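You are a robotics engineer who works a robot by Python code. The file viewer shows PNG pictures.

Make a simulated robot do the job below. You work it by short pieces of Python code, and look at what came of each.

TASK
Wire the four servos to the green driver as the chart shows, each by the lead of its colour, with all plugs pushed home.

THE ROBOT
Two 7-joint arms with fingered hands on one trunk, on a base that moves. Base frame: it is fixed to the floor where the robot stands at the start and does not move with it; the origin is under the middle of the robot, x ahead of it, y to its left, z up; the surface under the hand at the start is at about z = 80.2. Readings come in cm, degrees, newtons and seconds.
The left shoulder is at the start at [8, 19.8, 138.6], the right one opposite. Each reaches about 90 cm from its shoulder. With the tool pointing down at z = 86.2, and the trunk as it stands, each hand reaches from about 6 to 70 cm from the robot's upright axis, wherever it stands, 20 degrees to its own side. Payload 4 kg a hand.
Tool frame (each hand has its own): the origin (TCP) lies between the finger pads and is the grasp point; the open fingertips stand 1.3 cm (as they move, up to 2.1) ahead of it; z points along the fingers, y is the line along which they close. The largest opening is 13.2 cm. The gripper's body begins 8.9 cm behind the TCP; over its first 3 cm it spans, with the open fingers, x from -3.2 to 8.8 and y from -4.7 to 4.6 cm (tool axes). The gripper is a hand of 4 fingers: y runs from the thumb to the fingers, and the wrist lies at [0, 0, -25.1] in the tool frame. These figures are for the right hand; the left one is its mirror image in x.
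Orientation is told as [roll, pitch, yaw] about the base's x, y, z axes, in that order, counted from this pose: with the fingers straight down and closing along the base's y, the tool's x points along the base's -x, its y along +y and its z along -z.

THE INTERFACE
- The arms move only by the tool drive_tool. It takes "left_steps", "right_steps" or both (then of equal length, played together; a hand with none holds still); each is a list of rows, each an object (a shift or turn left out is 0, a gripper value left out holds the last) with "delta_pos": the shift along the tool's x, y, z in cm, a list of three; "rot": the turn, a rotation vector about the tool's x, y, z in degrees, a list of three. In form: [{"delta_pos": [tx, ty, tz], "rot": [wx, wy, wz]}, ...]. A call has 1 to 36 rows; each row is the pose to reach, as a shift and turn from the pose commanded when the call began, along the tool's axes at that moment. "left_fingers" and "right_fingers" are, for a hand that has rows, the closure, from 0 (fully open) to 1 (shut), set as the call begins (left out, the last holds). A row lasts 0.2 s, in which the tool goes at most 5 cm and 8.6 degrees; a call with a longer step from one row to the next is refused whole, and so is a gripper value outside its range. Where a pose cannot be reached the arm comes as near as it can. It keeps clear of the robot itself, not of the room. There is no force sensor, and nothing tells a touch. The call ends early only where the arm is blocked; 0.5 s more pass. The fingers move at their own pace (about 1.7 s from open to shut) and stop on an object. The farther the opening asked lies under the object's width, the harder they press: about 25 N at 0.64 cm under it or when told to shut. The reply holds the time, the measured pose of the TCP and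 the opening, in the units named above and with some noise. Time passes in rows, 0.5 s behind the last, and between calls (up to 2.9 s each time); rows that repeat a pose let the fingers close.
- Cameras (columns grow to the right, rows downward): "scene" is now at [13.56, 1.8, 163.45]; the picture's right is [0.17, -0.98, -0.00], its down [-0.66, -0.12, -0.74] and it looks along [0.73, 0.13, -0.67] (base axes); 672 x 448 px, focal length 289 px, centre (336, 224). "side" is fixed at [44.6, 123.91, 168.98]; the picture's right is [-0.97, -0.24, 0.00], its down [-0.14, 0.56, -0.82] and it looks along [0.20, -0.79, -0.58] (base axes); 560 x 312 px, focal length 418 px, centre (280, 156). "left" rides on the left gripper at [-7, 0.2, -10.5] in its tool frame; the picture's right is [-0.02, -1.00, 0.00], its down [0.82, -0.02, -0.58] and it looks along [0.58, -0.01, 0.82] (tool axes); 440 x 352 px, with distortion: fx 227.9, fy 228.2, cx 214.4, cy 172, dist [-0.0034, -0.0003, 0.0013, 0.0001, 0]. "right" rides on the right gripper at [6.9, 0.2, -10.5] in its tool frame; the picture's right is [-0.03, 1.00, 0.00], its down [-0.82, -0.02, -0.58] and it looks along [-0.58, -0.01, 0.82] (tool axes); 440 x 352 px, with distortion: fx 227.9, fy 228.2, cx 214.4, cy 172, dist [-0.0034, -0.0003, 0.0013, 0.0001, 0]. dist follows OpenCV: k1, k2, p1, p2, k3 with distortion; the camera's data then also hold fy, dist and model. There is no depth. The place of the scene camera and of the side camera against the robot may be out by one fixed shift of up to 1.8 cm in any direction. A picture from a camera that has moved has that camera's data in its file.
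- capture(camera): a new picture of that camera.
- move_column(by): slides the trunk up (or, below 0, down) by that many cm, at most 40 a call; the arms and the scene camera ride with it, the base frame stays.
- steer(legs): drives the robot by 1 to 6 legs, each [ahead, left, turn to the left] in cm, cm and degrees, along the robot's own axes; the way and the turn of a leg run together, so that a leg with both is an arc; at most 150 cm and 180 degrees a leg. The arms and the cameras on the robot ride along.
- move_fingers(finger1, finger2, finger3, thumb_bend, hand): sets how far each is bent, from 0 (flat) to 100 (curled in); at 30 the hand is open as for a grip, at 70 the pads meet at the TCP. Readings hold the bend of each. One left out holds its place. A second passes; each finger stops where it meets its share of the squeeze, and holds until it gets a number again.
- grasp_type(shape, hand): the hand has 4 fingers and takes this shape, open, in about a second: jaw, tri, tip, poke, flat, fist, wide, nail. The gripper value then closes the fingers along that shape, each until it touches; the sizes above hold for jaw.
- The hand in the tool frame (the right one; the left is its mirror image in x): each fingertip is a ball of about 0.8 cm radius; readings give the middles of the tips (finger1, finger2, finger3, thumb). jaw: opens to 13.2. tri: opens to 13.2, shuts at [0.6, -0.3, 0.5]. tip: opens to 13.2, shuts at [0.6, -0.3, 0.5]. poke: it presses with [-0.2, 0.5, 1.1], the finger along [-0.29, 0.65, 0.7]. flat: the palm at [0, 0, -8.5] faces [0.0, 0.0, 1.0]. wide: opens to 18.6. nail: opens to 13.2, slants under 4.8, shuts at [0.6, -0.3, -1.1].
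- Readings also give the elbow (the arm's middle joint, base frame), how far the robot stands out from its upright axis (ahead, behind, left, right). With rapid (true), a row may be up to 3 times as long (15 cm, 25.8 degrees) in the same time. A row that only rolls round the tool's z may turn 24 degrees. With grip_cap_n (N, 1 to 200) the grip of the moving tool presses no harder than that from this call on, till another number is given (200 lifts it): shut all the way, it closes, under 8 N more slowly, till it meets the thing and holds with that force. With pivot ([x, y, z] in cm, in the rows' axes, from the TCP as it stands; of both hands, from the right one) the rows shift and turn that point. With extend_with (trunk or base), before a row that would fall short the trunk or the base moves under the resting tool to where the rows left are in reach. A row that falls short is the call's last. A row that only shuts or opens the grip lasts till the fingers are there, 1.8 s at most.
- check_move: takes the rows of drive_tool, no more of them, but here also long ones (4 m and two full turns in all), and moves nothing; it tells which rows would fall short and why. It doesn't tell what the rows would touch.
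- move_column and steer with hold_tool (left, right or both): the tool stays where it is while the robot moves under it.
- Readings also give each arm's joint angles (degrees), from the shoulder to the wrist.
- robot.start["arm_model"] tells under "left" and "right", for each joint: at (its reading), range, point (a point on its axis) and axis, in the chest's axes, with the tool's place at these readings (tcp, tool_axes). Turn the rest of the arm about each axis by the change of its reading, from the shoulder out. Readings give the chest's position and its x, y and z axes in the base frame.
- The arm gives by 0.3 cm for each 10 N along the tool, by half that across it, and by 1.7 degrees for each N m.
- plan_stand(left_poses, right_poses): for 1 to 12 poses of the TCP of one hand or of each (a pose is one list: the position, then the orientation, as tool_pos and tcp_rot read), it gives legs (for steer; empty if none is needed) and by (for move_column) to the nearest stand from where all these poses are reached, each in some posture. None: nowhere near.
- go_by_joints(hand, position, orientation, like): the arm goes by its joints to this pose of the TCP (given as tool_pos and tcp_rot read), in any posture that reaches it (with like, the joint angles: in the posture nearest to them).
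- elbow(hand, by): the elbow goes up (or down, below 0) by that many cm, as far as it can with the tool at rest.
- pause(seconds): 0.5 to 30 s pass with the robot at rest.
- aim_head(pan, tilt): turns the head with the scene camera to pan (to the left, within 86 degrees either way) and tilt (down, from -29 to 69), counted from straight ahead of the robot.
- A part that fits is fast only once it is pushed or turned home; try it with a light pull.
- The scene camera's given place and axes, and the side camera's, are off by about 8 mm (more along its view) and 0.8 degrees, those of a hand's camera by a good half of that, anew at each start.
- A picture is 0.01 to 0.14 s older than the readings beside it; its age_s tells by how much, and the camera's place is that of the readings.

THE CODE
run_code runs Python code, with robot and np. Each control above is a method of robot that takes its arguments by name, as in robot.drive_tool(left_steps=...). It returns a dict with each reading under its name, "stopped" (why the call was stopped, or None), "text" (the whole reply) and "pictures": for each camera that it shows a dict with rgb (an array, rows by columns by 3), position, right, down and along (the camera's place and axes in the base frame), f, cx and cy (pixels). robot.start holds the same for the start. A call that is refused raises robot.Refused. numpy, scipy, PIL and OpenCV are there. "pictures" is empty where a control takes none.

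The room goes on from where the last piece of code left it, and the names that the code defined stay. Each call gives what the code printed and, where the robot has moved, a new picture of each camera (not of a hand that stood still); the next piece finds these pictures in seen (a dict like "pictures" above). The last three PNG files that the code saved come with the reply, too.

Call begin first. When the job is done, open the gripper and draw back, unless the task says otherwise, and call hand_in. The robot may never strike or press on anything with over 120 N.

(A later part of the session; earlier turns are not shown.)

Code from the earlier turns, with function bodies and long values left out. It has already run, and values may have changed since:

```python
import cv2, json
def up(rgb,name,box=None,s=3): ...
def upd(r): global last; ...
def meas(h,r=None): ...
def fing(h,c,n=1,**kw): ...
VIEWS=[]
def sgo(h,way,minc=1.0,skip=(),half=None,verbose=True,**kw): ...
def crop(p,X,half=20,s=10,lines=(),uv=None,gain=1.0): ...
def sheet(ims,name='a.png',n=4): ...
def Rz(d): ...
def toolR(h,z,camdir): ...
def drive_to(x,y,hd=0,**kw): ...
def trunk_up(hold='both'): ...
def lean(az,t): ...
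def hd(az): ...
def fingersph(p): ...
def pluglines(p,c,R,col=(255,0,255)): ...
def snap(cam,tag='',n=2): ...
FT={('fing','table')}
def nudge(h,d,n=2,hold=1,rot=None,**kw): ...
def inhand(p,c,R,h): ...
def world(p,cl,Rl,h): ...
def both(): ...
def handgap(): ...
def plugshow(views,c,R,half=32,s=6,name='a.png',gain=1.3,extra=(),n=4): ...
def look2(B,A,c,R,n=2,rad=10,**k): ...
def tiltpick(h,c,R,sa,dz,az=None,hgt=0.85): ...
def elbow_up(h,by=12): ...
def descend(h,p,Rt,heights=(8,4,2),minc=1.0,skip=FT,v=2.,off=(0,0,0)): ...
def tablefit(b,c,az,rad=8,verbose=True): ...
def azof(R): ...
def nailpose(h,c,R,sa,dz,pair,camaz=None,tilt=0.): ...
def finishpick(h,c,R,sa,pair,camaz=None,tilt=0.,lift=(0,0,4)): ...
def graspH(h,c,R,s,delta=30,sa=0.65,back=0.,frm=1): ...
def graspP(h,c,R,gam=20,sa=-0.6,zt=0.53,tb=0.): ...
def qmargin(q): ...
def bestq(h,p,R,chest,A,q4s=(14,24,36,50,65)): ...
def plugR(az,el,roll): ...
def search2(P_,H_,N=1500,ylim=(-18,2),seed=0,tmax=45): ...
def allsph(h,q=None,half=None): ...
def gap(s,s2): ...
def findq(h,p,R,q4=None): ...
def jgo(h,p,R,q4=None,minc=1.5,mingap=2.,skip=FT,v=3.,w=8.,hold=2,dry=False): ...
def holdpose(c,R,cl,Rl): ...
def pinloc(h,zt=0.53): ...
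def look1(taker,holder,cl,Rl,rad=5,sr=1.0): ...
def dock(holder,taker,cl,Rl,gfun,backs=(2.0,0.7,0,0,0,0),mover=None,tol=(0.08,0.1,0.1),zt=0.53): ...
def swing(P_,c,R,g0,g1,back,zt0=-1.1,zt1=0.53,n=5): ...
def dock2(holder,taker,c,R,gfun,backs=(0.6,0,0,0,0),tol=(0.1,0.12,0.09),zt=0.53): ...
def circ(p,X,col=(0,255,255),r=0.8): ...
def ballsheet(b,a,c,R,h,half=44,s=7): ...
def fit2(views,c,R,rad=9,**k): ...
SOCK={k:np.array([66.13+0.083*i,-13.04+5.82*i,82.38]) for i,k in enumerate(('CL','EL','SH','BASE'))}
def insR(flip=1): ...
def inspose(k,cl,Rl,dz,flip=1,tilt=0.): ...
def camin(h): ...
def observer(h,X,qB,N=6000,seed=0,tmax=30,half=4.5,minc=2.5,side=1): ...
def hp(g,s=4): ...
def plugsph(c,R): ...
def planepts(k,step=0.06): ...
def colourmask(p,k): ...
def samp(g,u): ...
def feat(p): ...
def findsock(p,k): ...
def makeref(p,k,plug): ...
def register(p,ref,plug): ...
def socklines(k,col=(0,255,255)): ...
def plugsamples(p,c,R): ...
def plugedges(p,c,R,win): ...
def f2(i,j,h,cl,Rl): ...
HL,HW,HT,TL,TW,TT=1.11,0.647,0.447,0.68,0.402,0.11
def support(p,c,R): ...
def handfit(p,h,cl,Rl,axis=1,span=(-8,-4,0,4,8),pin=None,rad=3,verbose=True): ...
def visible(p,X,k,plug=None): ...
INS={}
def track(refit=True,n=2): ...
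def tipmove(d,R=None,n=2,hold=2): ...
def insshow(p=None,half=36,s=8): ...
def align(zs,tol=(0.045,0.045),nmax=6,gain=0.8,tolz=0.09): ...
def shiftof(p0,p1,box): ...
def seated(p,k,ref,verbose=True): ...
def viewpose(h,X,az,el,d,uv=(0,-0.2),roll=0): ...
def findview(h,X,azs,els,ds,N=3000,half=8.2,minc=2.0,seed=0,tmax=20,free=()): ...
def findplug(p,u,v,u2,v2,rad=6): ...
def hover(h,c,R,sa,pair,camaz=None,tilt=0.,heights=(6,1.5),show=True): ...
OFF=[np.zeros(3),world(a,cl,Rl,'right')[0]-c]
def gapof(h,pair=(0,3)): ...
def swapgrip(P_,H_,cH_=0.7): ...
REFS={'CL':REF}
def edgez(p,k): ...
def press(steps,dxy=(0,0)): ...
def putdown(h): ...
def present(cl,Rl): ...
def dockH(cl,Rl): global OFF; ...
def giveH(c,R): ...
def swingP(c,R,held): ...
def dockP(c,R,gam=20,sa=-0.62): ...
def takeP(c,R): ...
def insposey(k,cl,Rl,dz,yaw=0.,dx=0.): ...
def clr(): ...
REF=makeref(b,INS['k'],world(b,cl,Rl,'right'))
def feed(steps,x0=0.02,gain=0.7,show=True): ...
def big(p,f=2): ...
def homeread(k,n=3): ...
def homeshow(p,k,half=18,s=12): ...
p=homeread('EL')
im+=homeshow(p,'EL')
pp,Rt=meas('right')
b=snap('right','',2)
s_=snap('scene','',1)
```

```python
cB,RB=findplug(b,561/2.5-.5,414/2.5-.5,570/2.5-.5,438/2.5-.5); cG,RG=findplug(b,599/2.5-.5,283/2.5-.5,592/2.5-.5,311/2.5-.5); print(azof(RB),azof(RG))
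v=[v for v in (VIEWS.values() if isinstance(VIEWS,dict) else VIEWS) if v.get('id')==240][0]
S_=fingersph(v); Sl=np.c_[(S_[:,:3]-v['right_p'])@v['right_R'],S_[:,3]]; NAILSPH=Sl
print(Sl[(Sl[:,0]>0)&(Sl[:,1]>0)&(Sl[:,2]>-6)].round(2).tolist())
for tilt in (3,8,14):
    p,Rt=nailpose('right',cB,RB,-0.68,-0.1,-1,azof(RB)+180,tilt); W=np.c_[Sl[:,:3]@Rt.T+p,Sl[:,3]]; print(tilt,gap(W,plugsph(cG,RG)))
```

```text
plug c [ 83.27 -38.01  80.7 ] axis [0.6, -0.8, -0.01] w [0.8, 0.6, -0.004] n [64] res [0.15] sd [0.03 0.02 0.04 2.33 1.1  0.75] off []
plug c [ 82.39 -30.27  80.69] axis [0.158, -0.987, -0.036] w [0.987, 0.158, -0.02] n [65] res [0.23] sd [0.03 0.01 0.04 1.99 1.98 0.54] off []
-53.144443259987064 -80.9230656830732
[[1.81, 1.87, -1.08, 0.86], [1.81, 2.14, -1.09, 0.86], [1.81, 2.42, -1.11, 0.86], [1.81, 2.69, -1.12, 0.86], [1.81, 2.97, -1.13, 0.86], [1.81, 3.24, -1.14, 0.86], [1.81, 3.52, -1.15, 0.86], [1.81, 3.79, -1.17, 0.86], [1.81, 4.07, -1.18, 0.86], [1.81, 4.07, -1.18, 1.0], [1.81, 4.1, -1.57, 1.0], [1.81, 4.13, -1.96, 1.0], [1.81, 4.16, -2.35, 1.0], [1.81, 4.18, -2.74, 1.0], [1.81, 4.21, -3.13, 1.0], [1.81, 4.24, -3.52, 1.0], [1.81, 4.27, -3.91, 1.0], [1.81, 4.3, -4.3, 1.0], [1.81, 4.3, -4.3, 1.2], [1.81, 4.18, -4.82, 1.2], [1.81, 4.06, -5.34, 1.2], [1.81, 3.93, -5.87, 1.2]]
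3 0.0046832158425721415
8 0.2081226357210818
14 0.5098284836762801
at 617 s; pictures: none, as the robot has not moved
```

```python
p,Rt=nailpose('right',cB,RB,-0.66,-0.1,-1,azof(RB)+185,7); print(gap(np.c_[Sl[:,:3]@Rt.T+p,Sl[:,3]],plugsph(cG,RG)))
res=hover('right',cB,RB,-0.66,-1,azof(RB)+185,tilt=7)
```

```text
-0.15756708679429687
right [ 80.03 -36.06  91.11] err 0.1 q [  11.    1.   51.   44.   49. -127.   -7.] plan [  11.   -1.   70.   18.   41. -113.  -15.] z 140.82 neck-wall 6.9, body-wall 7.5 | path neck-wall 6.4 gap 26.9
right [ 81.49 -35.92  81.78] [ -0.2   7.1 -48.3] q [ 10.  13.  47.  12.  32. -93. -26.] pred [ 11.  16.  42.  11.  31. -90. -27.] z 141.19 | fing-driver 4.5, neck-wall 5.2, body-wall 5.9
plug c [ 83.27 -38.12  80.7 ] axis [0.61, -0.792, -0.011] w [0.792, 0.611, -0.007] n [135] res [0.16] sd [0.03 0.01 0.04 0.78 0.35 0.3 ] off []
left [  32.   -5.   81.   40.   94. -149.   73.] z 141.19 fing-wall 8.1, cam-wall 10.7, body-wall 10.8
right [ 10.  13.  47.  12.  32. -93. -26.] z 141.19 fing-driver 4.5, neck-wall 5.2, body-wall 5.9
at 628 s; pictures: scene, right, left, side, b.png
```

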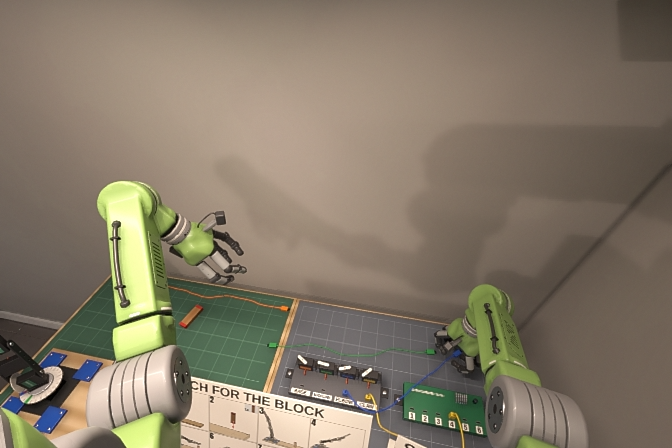

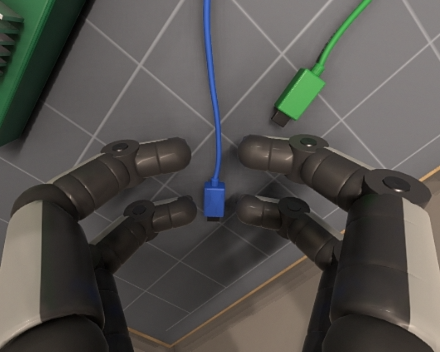

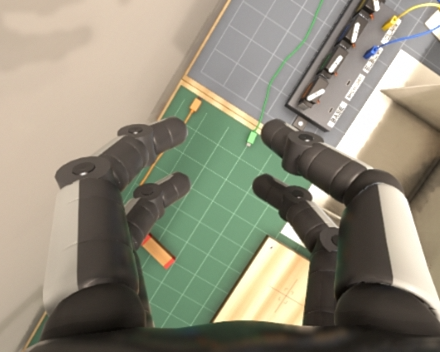

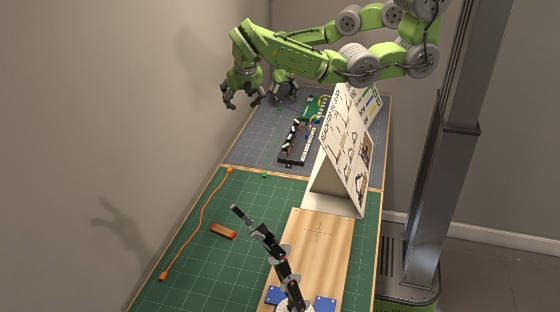

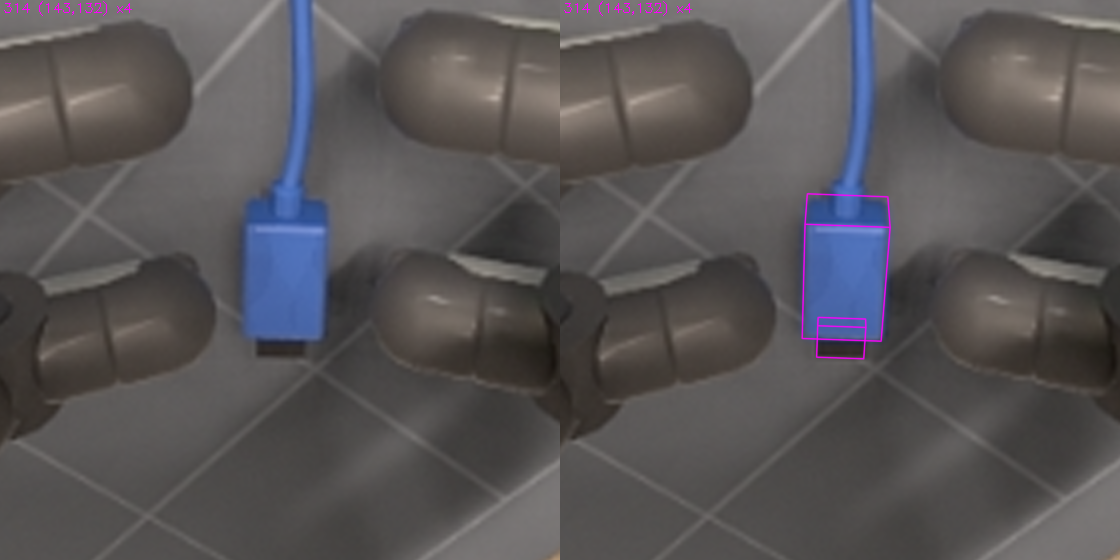

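```python
cB,RB=res
for dy in (-8,-4,0,4):
    print(dy,[round(gap(np.c_[Sl[:,:3]@nailpose('right',cB,RB,-0.64,-0.1,-1,azof(RB)+180+dy,t)[1].T+nailpose('right',cB,RB,-0.64,-0.1,-1,azof(RB)+180+dy,t)[0],Sl[:,3]],plugsph(cG,RG)),2) for t in (3,7,10)])
cl,Rl=finishpick('right',cB,RB,-0.64,-1,azof(RB)+176,tilt=7,lift=(-0.5,0.5,4))
```

```text
-8 [0.49, 0.6, 0.72]
-4 [0.29, 0.42, 0.55]
0 [0.04, 0.18, 0.32]
4 [-0.27, -0.09, 0.07]
pick err [0.01 0.04 0.08] height 0.28
touch z 80.15 wanted 80.15
[[1.78, 0.37, -1.12], [-1.78, 1.28, -1.04], [-1.8, -1.28, -1.05], [1.78, -0.88, -1.18]]
[[1.78, 0.37, -1.12], [-1.78, 1.28, -1.04], [-1.8, -1.28, -1.05], [1.78, -0.88, -1.18]]
plug c [ 83.   -37.5   84.68] axis [0.591, -0.807, -0.003] w [0.806, 0.591, -0.023] n [102] res [0.19] sd [0.06 0.01 0.06 1.27 0.48 0.5 ] off []
in hand [-2.49  0.03 -0.91] [[-0.99, 0.04, 0.12], [0.04, 1.0, 0.02], [-0.12, 0.03, -0.99]] pinch in plug [-0.68 -0.01  0.21]
at 634 s; pictures: scene, right, side, a.png
```

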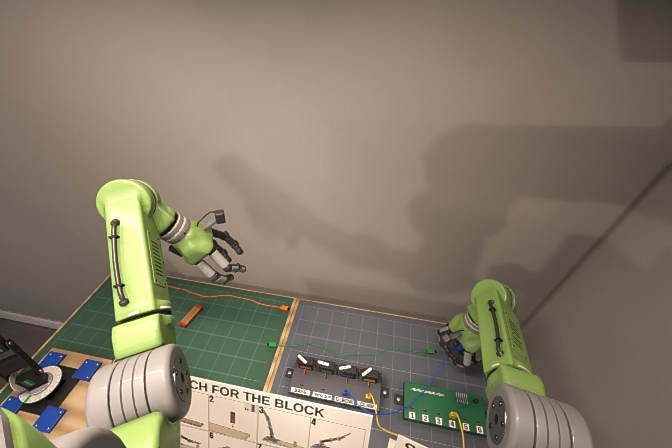

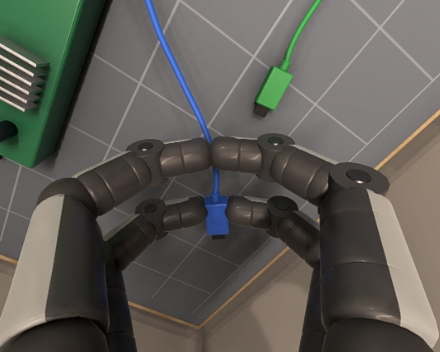

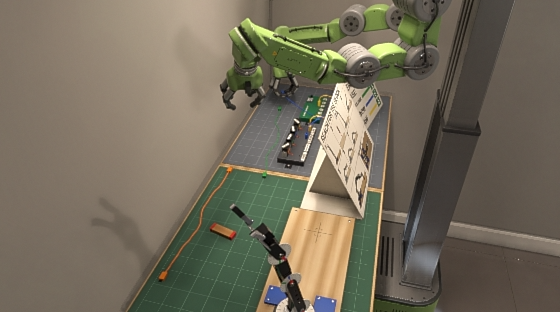

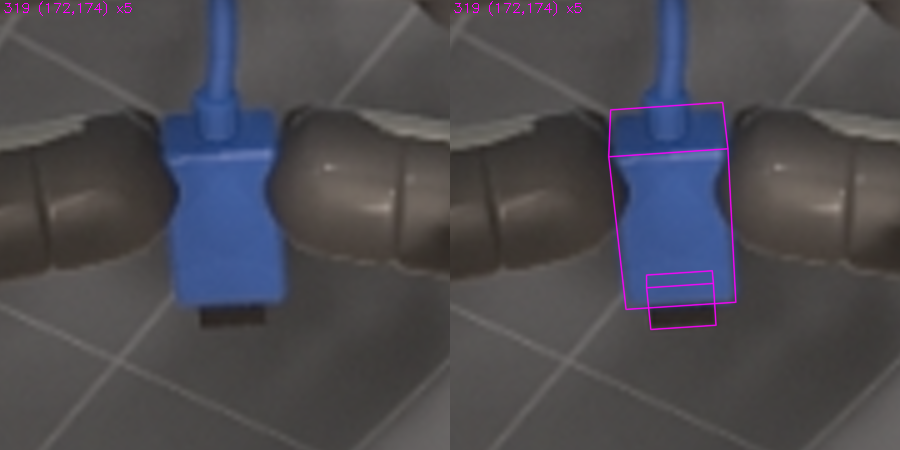

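```python
p,Rt=meas('right'); sgo('right',[(p+[-1.5,3,5],Rt)],skip=FT,minc=0.5,v=1.5,verbose=False)
r=jgo('right',*holdpose(np.array([82,-22,98.]),plugR(5,5,0),cl,Rl),v=2,w=7)
b=snap('right','',2); cw,Rw=fit2([b],*world(b,cl,Rl,'right'),sp=(.2,.2,.08),sr=(5,15,5)); cl,Rl=inhand(b,cw,Rw,'right')
out=present(cl,Rl)
if out is not None:
    cl,Rl=out; b,a,c,R=dockH(cl,Rl)
```

```text
right [ 79.63 -22.11  97.15] err 0.2 q [  -8.  -11.   84.   23.   43. -120.  -43.] plan [  -9.  -10.   86.   18.   41. -118.  -44.] z 140.88 body-wall 8.1, neck-wall 8.4 | path neck-wall 7.1 gap 27.0
plug c [ 82.22 -22.08  97.95] axis [0.991, 0.077, 0.107] w [-0.082, 0.996, 0.035] n [99] res [0.09] sd [0.04 0.01 0.05 0.9  0.39 0.32] off []
right [ 77.49 -14.7  102.94] err 0.1 q [ -13.  -34.   82.   64.   48. -112. -138.] plan [ -13.  -37.   88.   57.   46. -108. -140.] z 140.88 fing-wall 11.5, upper-chart2 11.9 | path body-wall 8.3 gap 27.3
left [ 73.5   -5.08 106.92] err 0.2 q [   8.  -11.   92.    2.  112. -139.  118.] plan [   9.  -12.   83.   18.  118. -145.  128.] z 140.88 cam-wall 8.1, upper-chart 8.4 | path upper-chart 6.1 gap 6.5
plug c [ 76.69 -12.72 104.36] axis [-0.229, 0.92, 0.317] w [-0.933, -0.115, -0.34] n [98, 87] res [0.37, 0.19] sd [0.04 0.01 0.05 0.61 0.32 0.4 ] off [[0.03, -0.1, 0.2]]
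[-2.45  0.09 -1.  ] [[-0.99, 0.01, 0.1], [0.01, 1.0, 0.03], [-0.1, 0.03, -0.99]]
[(6.558542004719161, 'fing', 'fing')]
 back 3 pinch [ 3.52 -0.02 -0.12] vis-kin [ 0.05 -0.07  0.14]
 back 1.2 pinch [ 1.91 -0.03  0.05] vis-kin [0.01 0.01 0.09]
 back 0.5 pinch [1.16 0.08 0.01] vis-kin [-0.06 -0.04  0.08]
 back 0 pinch [ 0.69 -0.05  0.06] vis-kin [-0.01 -0.02  0.12]
[(0.15731219733992508, 'fing', 'fing'), (3.4330958440436623, 'fing', 'body')]
at 652 s; pictures: scene, right, left, side, b.png, a.png
```

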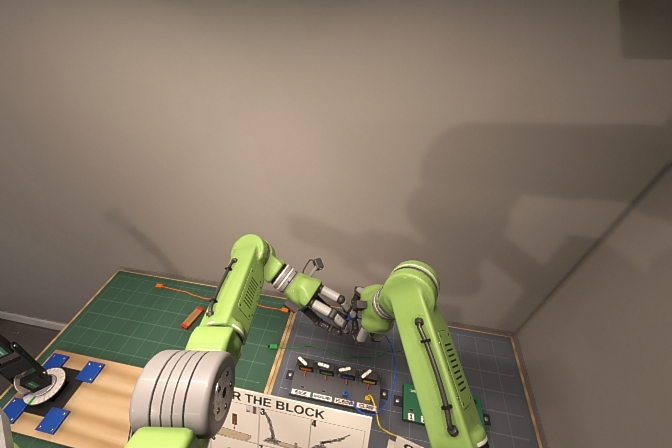

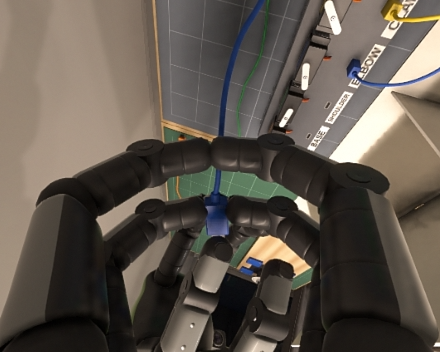

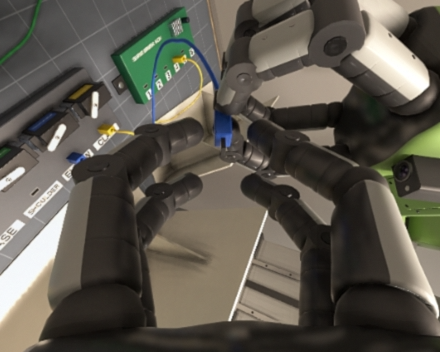

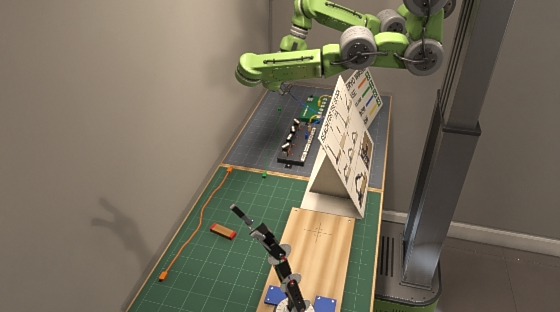

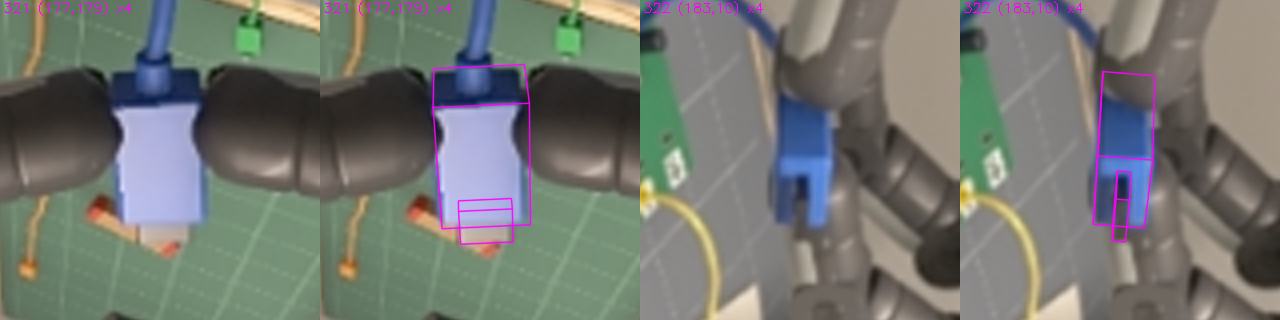

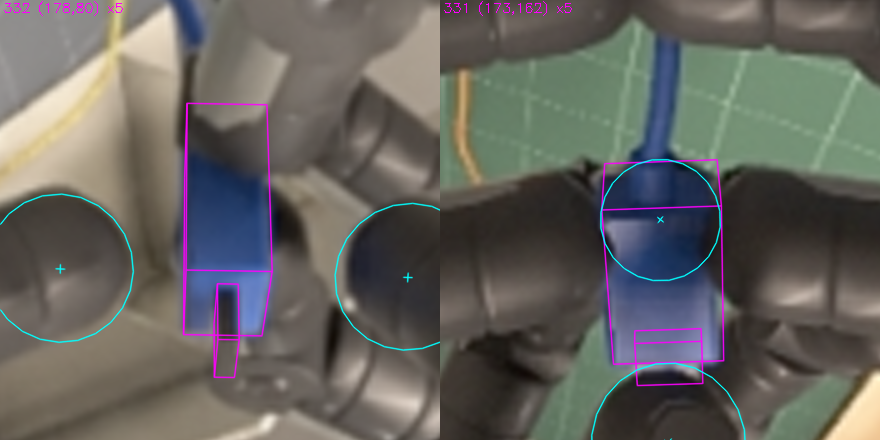

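```python
def rollP(c,R,held):
    p,Rt=meas('right')
    sgo('right',[(p+R[:,2]*2.5-R[:,0]*1.5,Rt),(p+R[:,2]*4.5-R[:,0]*6,Rt)],v=1.5,verbose=False)
    upd(robot.grasp_type(shape='tip',hand='right')); fing('right',0.72)
    if jgo('right',*graspP('right',c,R,45,-0.6-5,0.53,3.0)) is None: return None
    trunk_up()
    b=snap('left','',2); c,R=world(b,*held,'left')
    if sgo('right',[graspP('right',c,R,32,-0.6-3.2,0.53,1.2),graspP('right',c,R,20,-0.6-1.6)],v=1.2,w=6) is None: return None
    b,a,c,R=look2('right','left',c,R,rad=8); plugshow([b,a],c,R,half=40,s=4,name='b.png'); print(handgap()[:1],OFF[1]); return c,R
o=giveH(c,R)
if o is not None:
    c,R,held=o; o=rollP(c,R,held)
    if o is not None and np.linalg.norm(OFF[1])<0.4: c,R=dockP(*o)
```

```text
[[-1.82, 1.25, 0.54], [1.75, 0.81, 0.4], [1.78, -0.76, 0.4], [-1.85, -1.14, 0.53]]
left holds: pinch [ 0.7  -0.03 -0.16] support 5.8614583015441895
right [ 76.05 -14.08 106.09] err 0.3 q [  12.  -22.   87.   20.  110. -122.   14.] plan [  12.  -20.   85.   18.  109. -120.   12.] z 141.01 upper-chart2 10.8, fore-chart2 11.2 | path fing-wall 10.9 gap 2.8
right [ 76.44  -9.22 104.14] [99.3 72.3 15.9] q [   6.    2.   53.   13.  134. -130.    7.] pred [   6.    6.   53.    5.  133. -129.    2.] z 141.39 | upper-chart2 6.7, fore-chart2 7.1, neck-wall 9.4
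[(2.335155383476881, 'fing', 'fing')] [-0.17  0.03  0.16]
 back 0.6 pinch [-1.22 -0.12  0.02] held [-2.09  0.02  1.11] off [-0.12 -0.11  0.16]
 back 0 pinch [-0.55  0.13 -0.08] held [-2.14  0.02  1.05] off [-0.14  0.04  0.13]
 back 0 pinch [-0.62  0.01 -0.06] held [-2.08  0.02  1.17] off [-0.16  0.03  0.15]
at 674 s; pictures: scene, right, left, side, b.png, a.png
```

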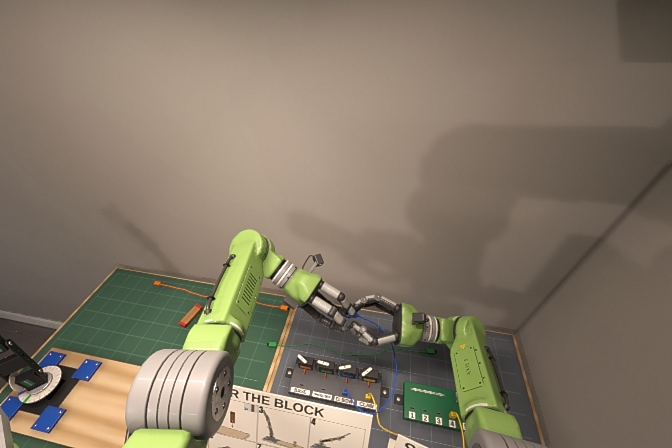

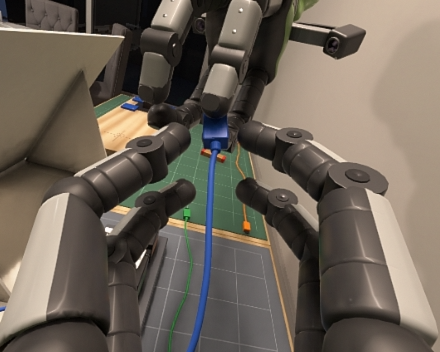

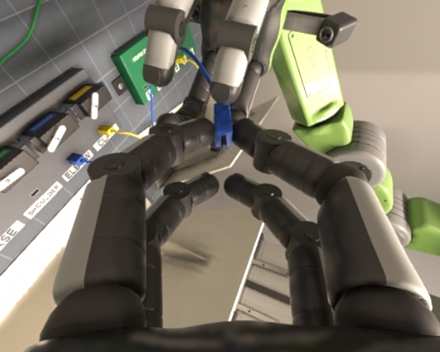

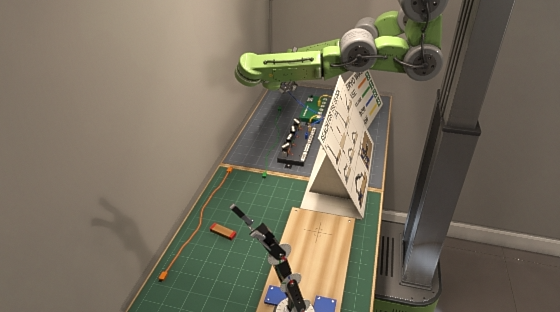

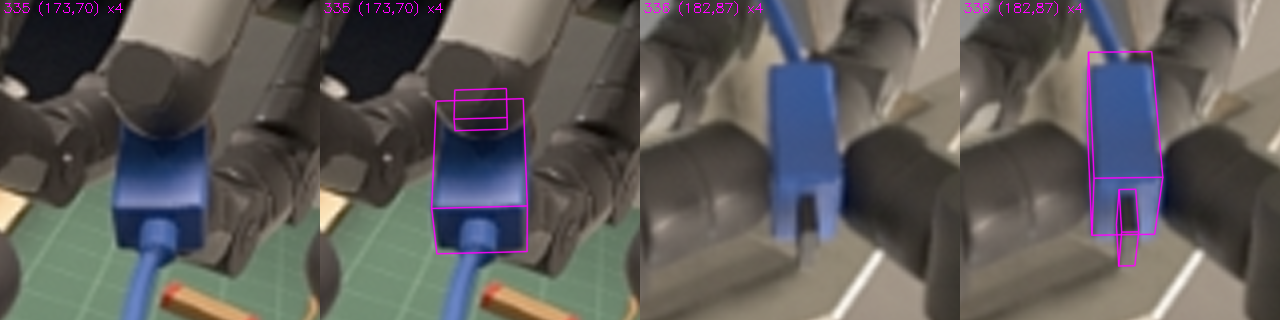

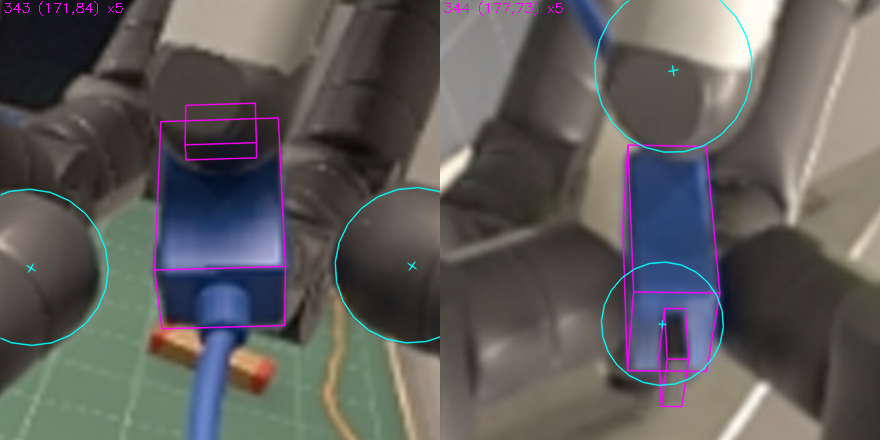

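```python
cl,Rl=takeP(c,R)
r=jgo('right',[72,-25,98],toolR('right',lean(-10,15),hd(5)),v=2.5,w=7)
sgo('right',[insposey(5,cl,Rl,9,0,2.5)],skip=FT,v=1.5,hold=2)
b=snap('right','',2); handfit(b,'right',cl,Rl); up(big(b,1),'a.png',s=2.5); s_=snap('scene','',1); up(s_['rgb'],'c.png',(260,280,560,448),4)
```

```text
[[1.72, 1.13, 0.37], [-1.8, 0.62, 0.26], [-1.76, -0.4, 0.14], [1.86, -1.21, 0.44]]
two views: gamma 19.3 [ 1.96 -0.02  1.14] pinch [-0.62 -0.1   0.04]
grip: gamma 18.4 yaw 0.4 roll 0.3 pinch [-0.63 -0.05  0.04] support 7.58
left [ 79.74  11.86 109.92] err 0.3 q [  18.  -26.   84.   60.   77. -132.   81.] plan [  18.  -27.   90.   54.   75. -129.   78.] z 140.82 fing-wall 9.1, upper-chart 9.5 | path cam-wall 8.5 gap 5.9
right [ 72.17 -24.91  97.7 ] err 0.4 q [  -5.  -19.   96.   14.   54. -134.  140.] plan [  -5.  -18.   90.   24.   60. -142.  146.] z 140.81 cam-wall 9.1, neck-wall 10.3 | path upper-chart2 4.6 gap 14.7
right [ 66.88 -37.15  95.09] [ -1.9 -19.7 179. ] q [  12.  -26.   95.   20.   51. -139.  132.] pred [  12.  -26.   94.   22.   52. -140.  133.] z 140.82 | fing-driver 9.6, fing-wallR 12.1, neck-wallR 12.2
grip: gamma 19.8 yaw 0.6 roll 0.4 pinch [-0.63 -0.06  0.04] support 8.03
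at 690 s; pictures: scene, right, left, side, b.png, a.png, c.png
```

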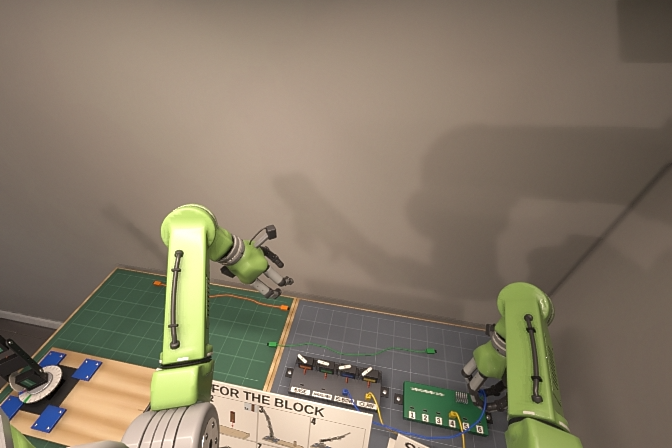

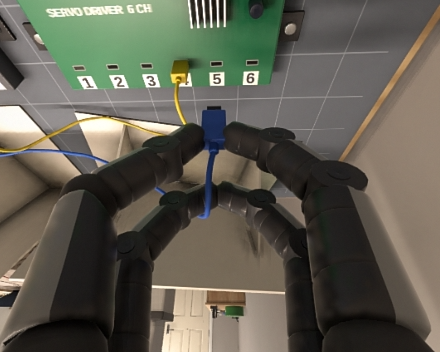

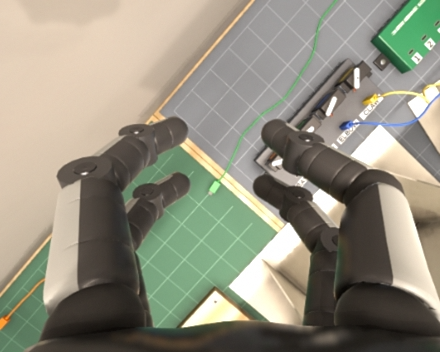

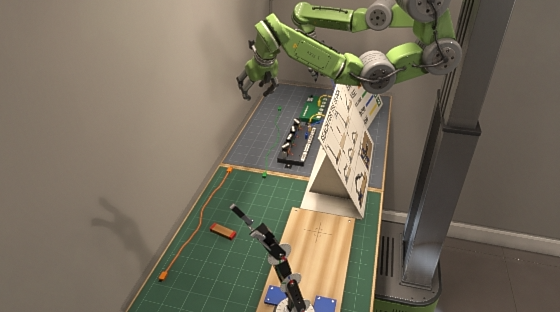

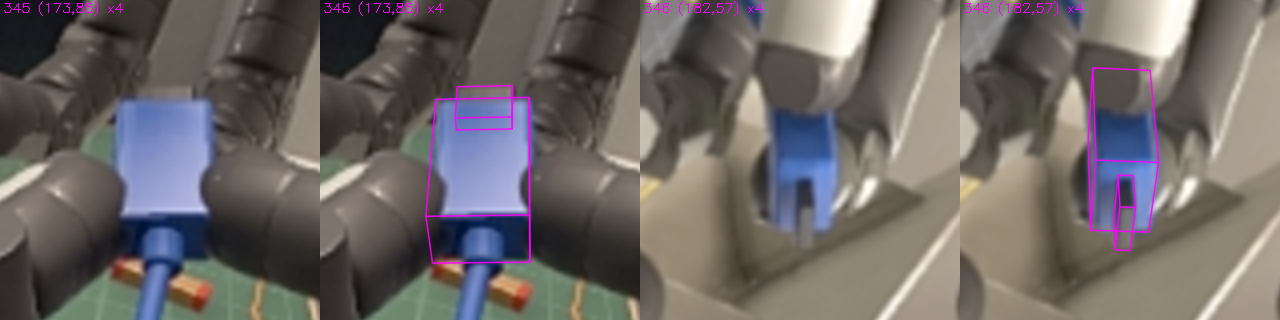

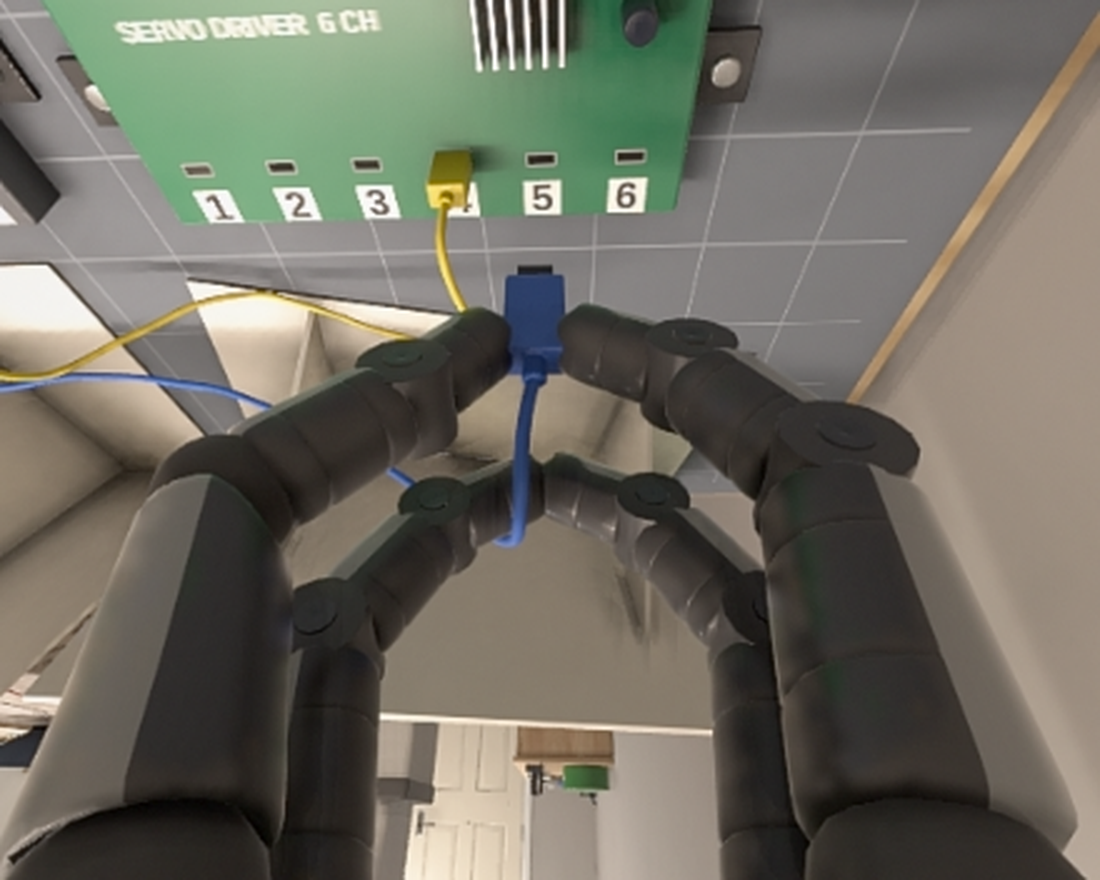

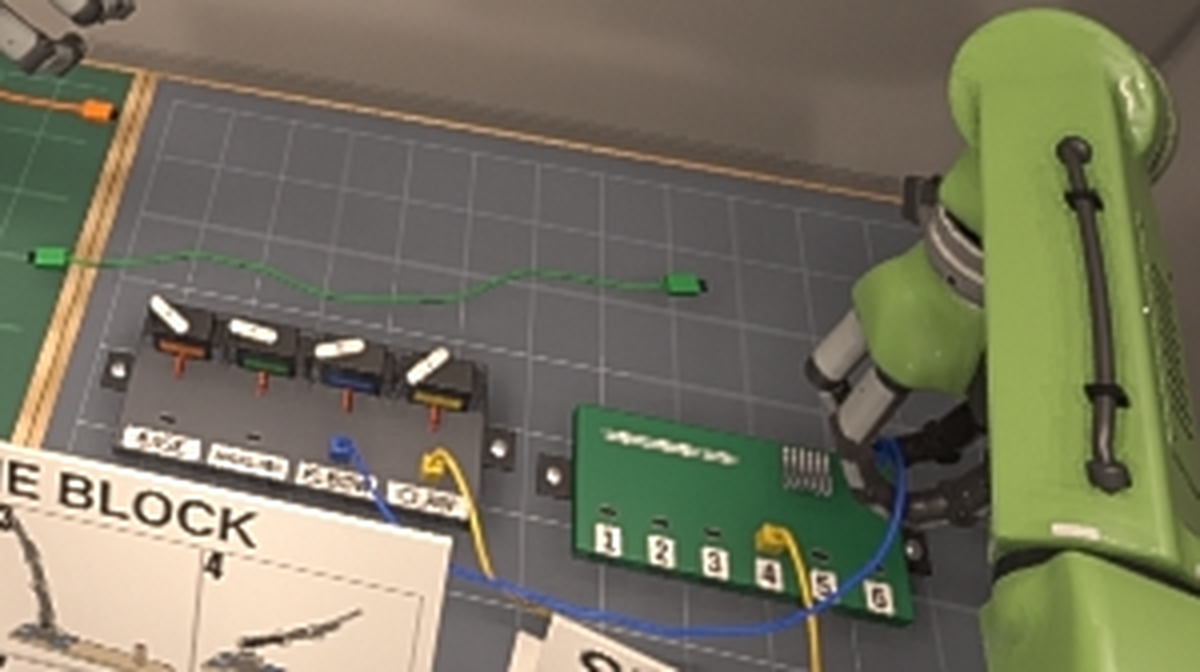

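```python
def approach(k,cl,Rl,yaws=(0,0),zs=(4.5,2.5)):
    global REF
    r=sgo('right',[insposey(k,cl,Rl,zs[0],yaws[0])],skip=FT,v=1.2,hold=2)
    if r is None: return None
    b=snap('right','',3); cl,Rl=handfit(b,'right',cl,Rl); REF=makeref(b,k,world(b,cl,Rl,'right')); REFS[k]=REF
    INS.update(h='right',k=k,cl=cl,Rl=Rl,ref=REF,axis=1); track(refit=False)
    tipmove(np.array([0,0,zs[1]])-INS['e'],Rz(yaws[1])@insR()); 
    b=snap('right','',3); cl,Rl=handfit(b,'right',cl,Rl); REF=makeref(b,k,world(b,cl,Rl,'right')); REFS[k]=REF; INS.update(cl=cl,Rl=Rl,ref=REF); track(refit=False); im=insshow(half=44,s=5)
    tipmove(np.array([0,0,1.1])-INS['e'],insR()); track(refit=False)
    tipmove(np.array([0,0,0.4])-INS['e'],insR()); track(refit=False); im+=insshow(half=22,s=10); clr()
    sheet(im,'d.png'); return cl,Rl
cl,Rl=approach(6,cl,Rl)
```

```text
right [ 64.11 -40.42  90.53] [ -2.  -19.3 178.9] q [  18.  -30.   88.   26.   44. -131.  121.] pred [  18.  -28.   87.   26.   44. -131.  121.] z 140.79 | fing-driver 6.1, fing-wallR 9.0, neck-wallR 9.0
grip: gamma 19.8 yaw 0.7 roll 0.5 pinch [-0.63 -0.06  0.04] support 8.12
slot offset [ 0.03 -0.07  0.  ] contrast 64.6 ref points 2778
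tip [-0.15 -0.12  4.5 ] sight [-3.78  0.16] tilt x,y [0.5 1.1] yaw -1.4 reg 1.00 [-0.03  0.07  0.  ] z 140.79
grip: gamma 19.7 yaw 0.7 roll 0.8 pinch [-0.63 -0.06  0.04] support 8.18
slot offset [ 0.01 -0.08  0.  ] contrast 59.4 ref points 2413
tip [0.18 0.07 2.65] sight [-1.98  0.14] tilt x,y [0.2 0.3] yaw -0.2 reg 1.00 [-0.01  0.08  0.  ] z 140.78
tip [-0.07  0.1   0.99] sight [-0.88  0.12] tilt x,y [-0.1  0. ] yaw -0.0 reg 0.98 [-0.01 -0.06 -0.04] z 140.79
tip [-0.   -0.08  0.37] sight [-0.31 -0.07] tilt x,y [-0. -0.] yaw 0.0 reg 0.95 [ 0.06  0.04 -0.06] z 140.79
  q [  17.  -25.   79.   26.   38. -124.  116.] fing-driver 1.9, upper-chart2 7.1, fore-chart2 7.4
at 695 s; pictures: scene, right, side, d.png
```

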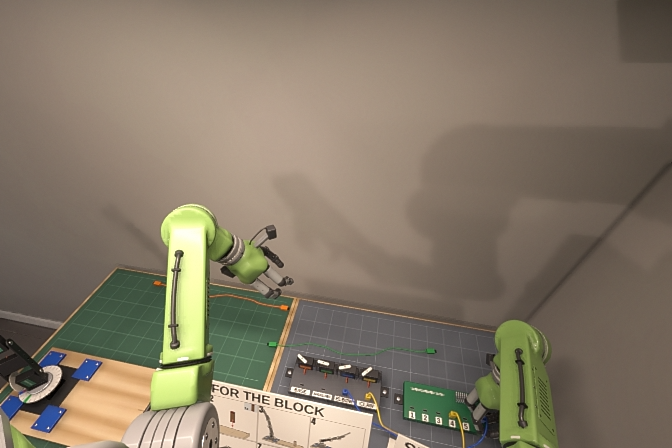

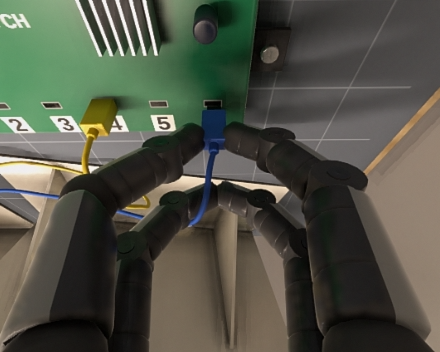

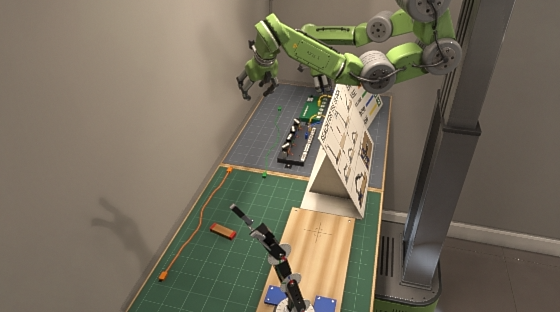

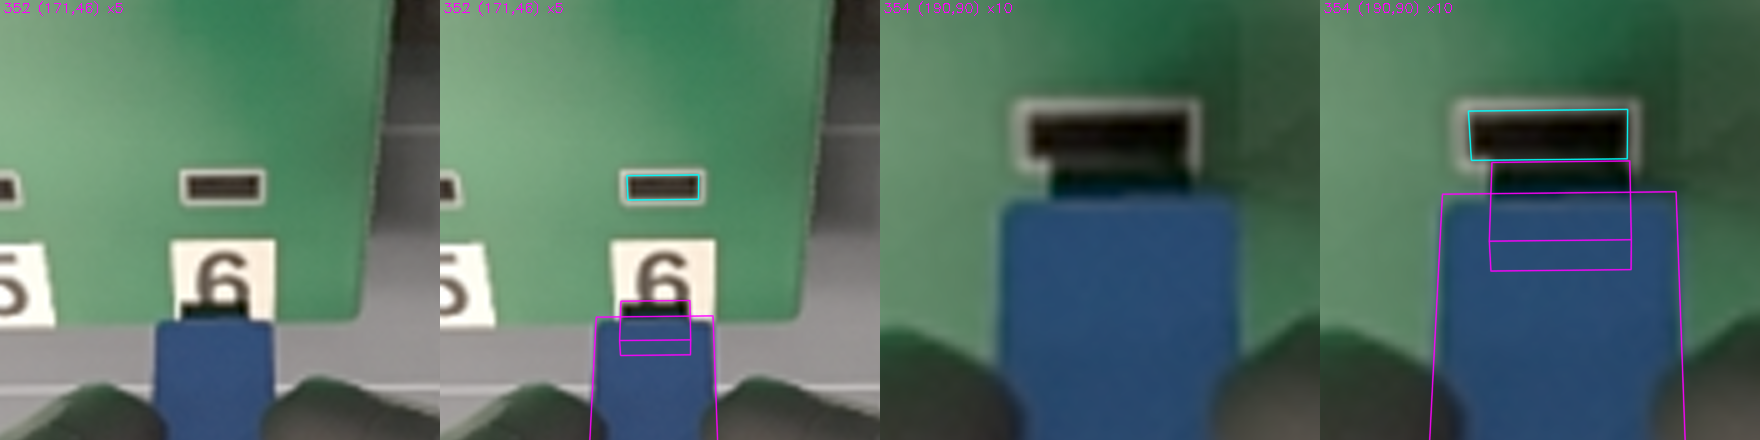

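```python
def enter(x0=0.02,zend=-0.25,nmax=9):
    im=[]
    for i in range(nmax):
        e=INS['e']
        if e[2]<zend: break
        good=abs(e[0]-x0)<0.075 and abs(e[1])<0.06
        dz=-0.15 if (good or e[2]<-0.1) else -np.clip(e[2]-0.15,-0.12,0.15)
        tipmove([np.clip((x0-e[0])*.7,-.15,.15),np.clip(-e[1]*.7,-.15,.15),dz],n=2); track(refit=False); im.append(insshow(half=22,s=7))
    sheet(sum(im[-3:],[]),'a.png',n=6)
enter()
```

```text
tip [-0.   -0.12  0.18] sight [-0.15 -0.11] tilt x,y [0.1 0. ] yaw 0.0 reg 0.96 [-0.04  0.03  0.02] z 140.79
tip [ 0.07 -0.01  0.21] sight [-0.1 -0. ] tilt x,y [0. 0.] yaw 0.0 reg 0.95 [ 0.06 -0.07 -0.01] z 140.79
tip [-0.04 -0.06  0.15] sight [-0.17 -0.05] tilt x,y [0.  0.1] yaw -0.0 reg 0.96 [-0.04  0.01  0.02] z 140.79
tip [ 0.02 -0.01 -0.03] sight [ 0.05 -0.01] tilt x,y [ 0. -0.] yaw 0.0 reg 0.95 [-0.1  -0.03  0.03] z 140.79
tip [ 0.1  -0.02 -0.16] sight [ 0.23 -0.02] tilt x,y [0.1 0. ] yaw 0.0 reg 0.94 [ 0.01 -0.11 -0.01] z 140.79
tip [ 0.07  0.07 -0.35] sight [0.35 0.06] tilt x,y [ 0.3 -0. ] yaw -0.1 reg 0.94 [ 0.05 -0.05  0.06] z 140.79
at 700 s; pictures: scene, right, side, a.png
```

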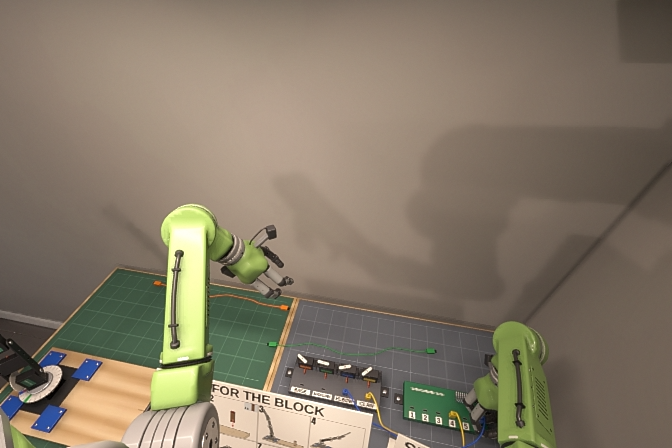

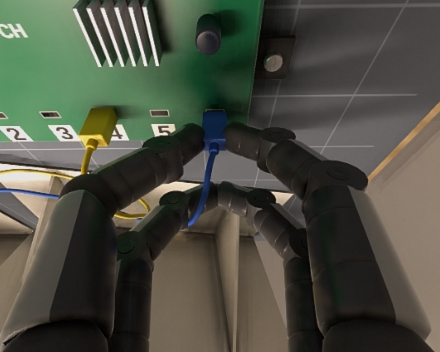

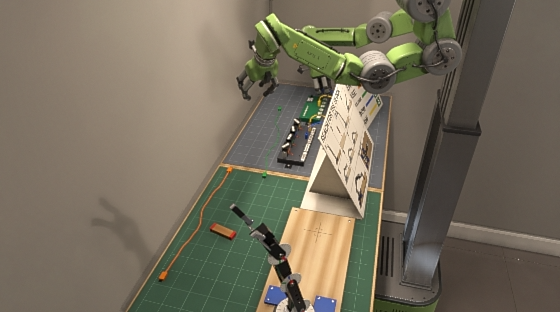

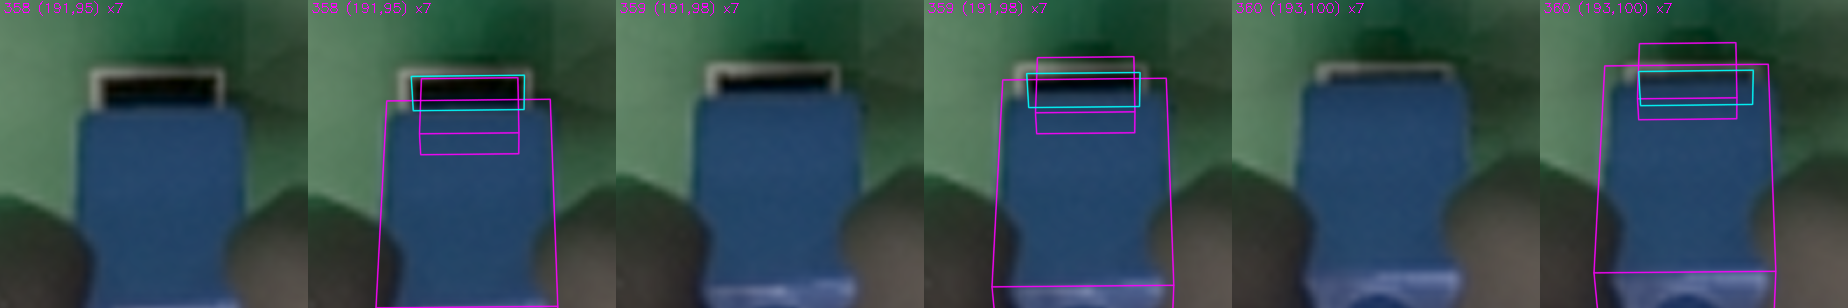

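```python
feed([0.2,0.2],x0=0.0,show=False); feed([0.2,0.2,0.2],x0=0.0)
```

```text
tip [ 0.04  0.1  -0.41] sight [0.38 0.09] tilt x,y [ 0.4 -0. ] yaw -0.1 reg 0.94 [ 0.05 -0.05  0.06] z 140.8
   edges [0.2  0.28]
tip [ 0.1   0.04 -0.47] sight [0.48 0.03] tilt x,y [ 0.4 -0. ] yaw -0.0 reg 0.95 [-0.04  0.03  0.07] z 140.8
   edges [0.21 0.16]
tip [ 0.03  0.01 -0.7 ] sight [ 0.59 -0.01] tilt x,y [0.3 0. ] yaw 0.0 reg 0.94 [ 0.05  0.03 -0.06] z 140.8
   edges [0.12 0.01]
tip [-0.    0.   -0.84] sight [ 0.68 -0.01] tilt x,y [0.4 0.1] yaw 0.1 reg 0.95 [0.04 0.08 0.03] z 140.89
   edges [ 0.03 -0.08]
tip [-0.01 -0.01 -0.92] sight [ 0.72 -0.03] tilt x,y [0.6 0. ] yaw 0.1 reg 0.94 [0.09 0.11 0.03] z 140.84
   edges [ 0.03 -0.08]
at 704 s; pictures: scene, right, side, a.png
```

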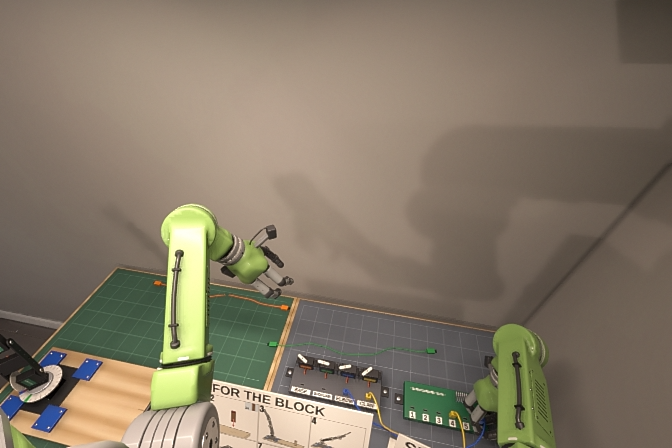

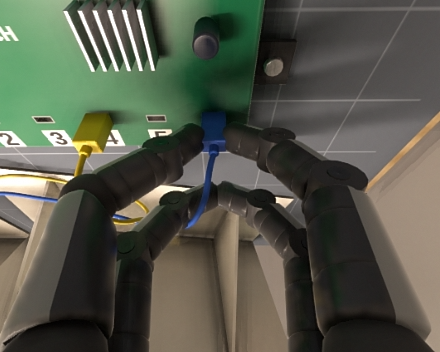

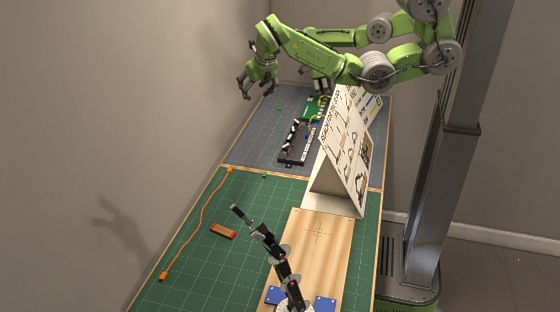

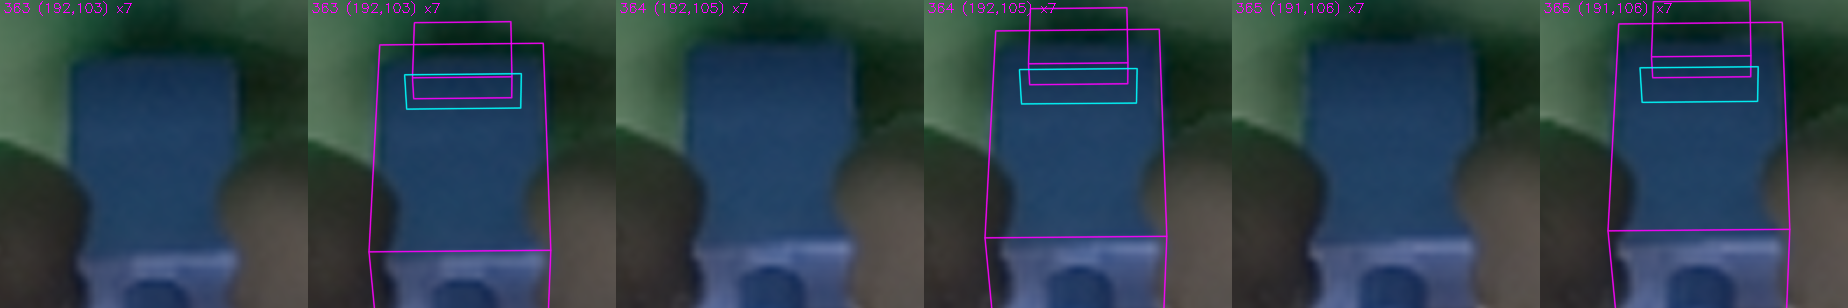

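```python
def release(k,c2=0.6,upz=1.5):
    feed([0.18],x0=0.0,show=False); tipmove([0,0,0.45],n=2)
    fing('right',0.76); p=homeread(k); im=[big(p)]
    nudge('right',[0.3,0,upz],n=3); fing('right',c2); p=homeread(k); im.append(big(p)); sheet(im,'b.png')
release(6)
```

```text
tip [ 0.07 -0.03 -0.99] sight [ 0.86 -0.05] tilt x,y [ 0.7 -0. ] yaw 0.1 reg 0.95 [ 0.06 -0.12 -0.06] z 140.83
   edges [0.01 0.54]
6 edges [ 0.02 -0.07] reg 0.92
6 edges [ 0.04 -0.05] reg 0.93
at 710 s; pictures: scene, right, side, b.png
```

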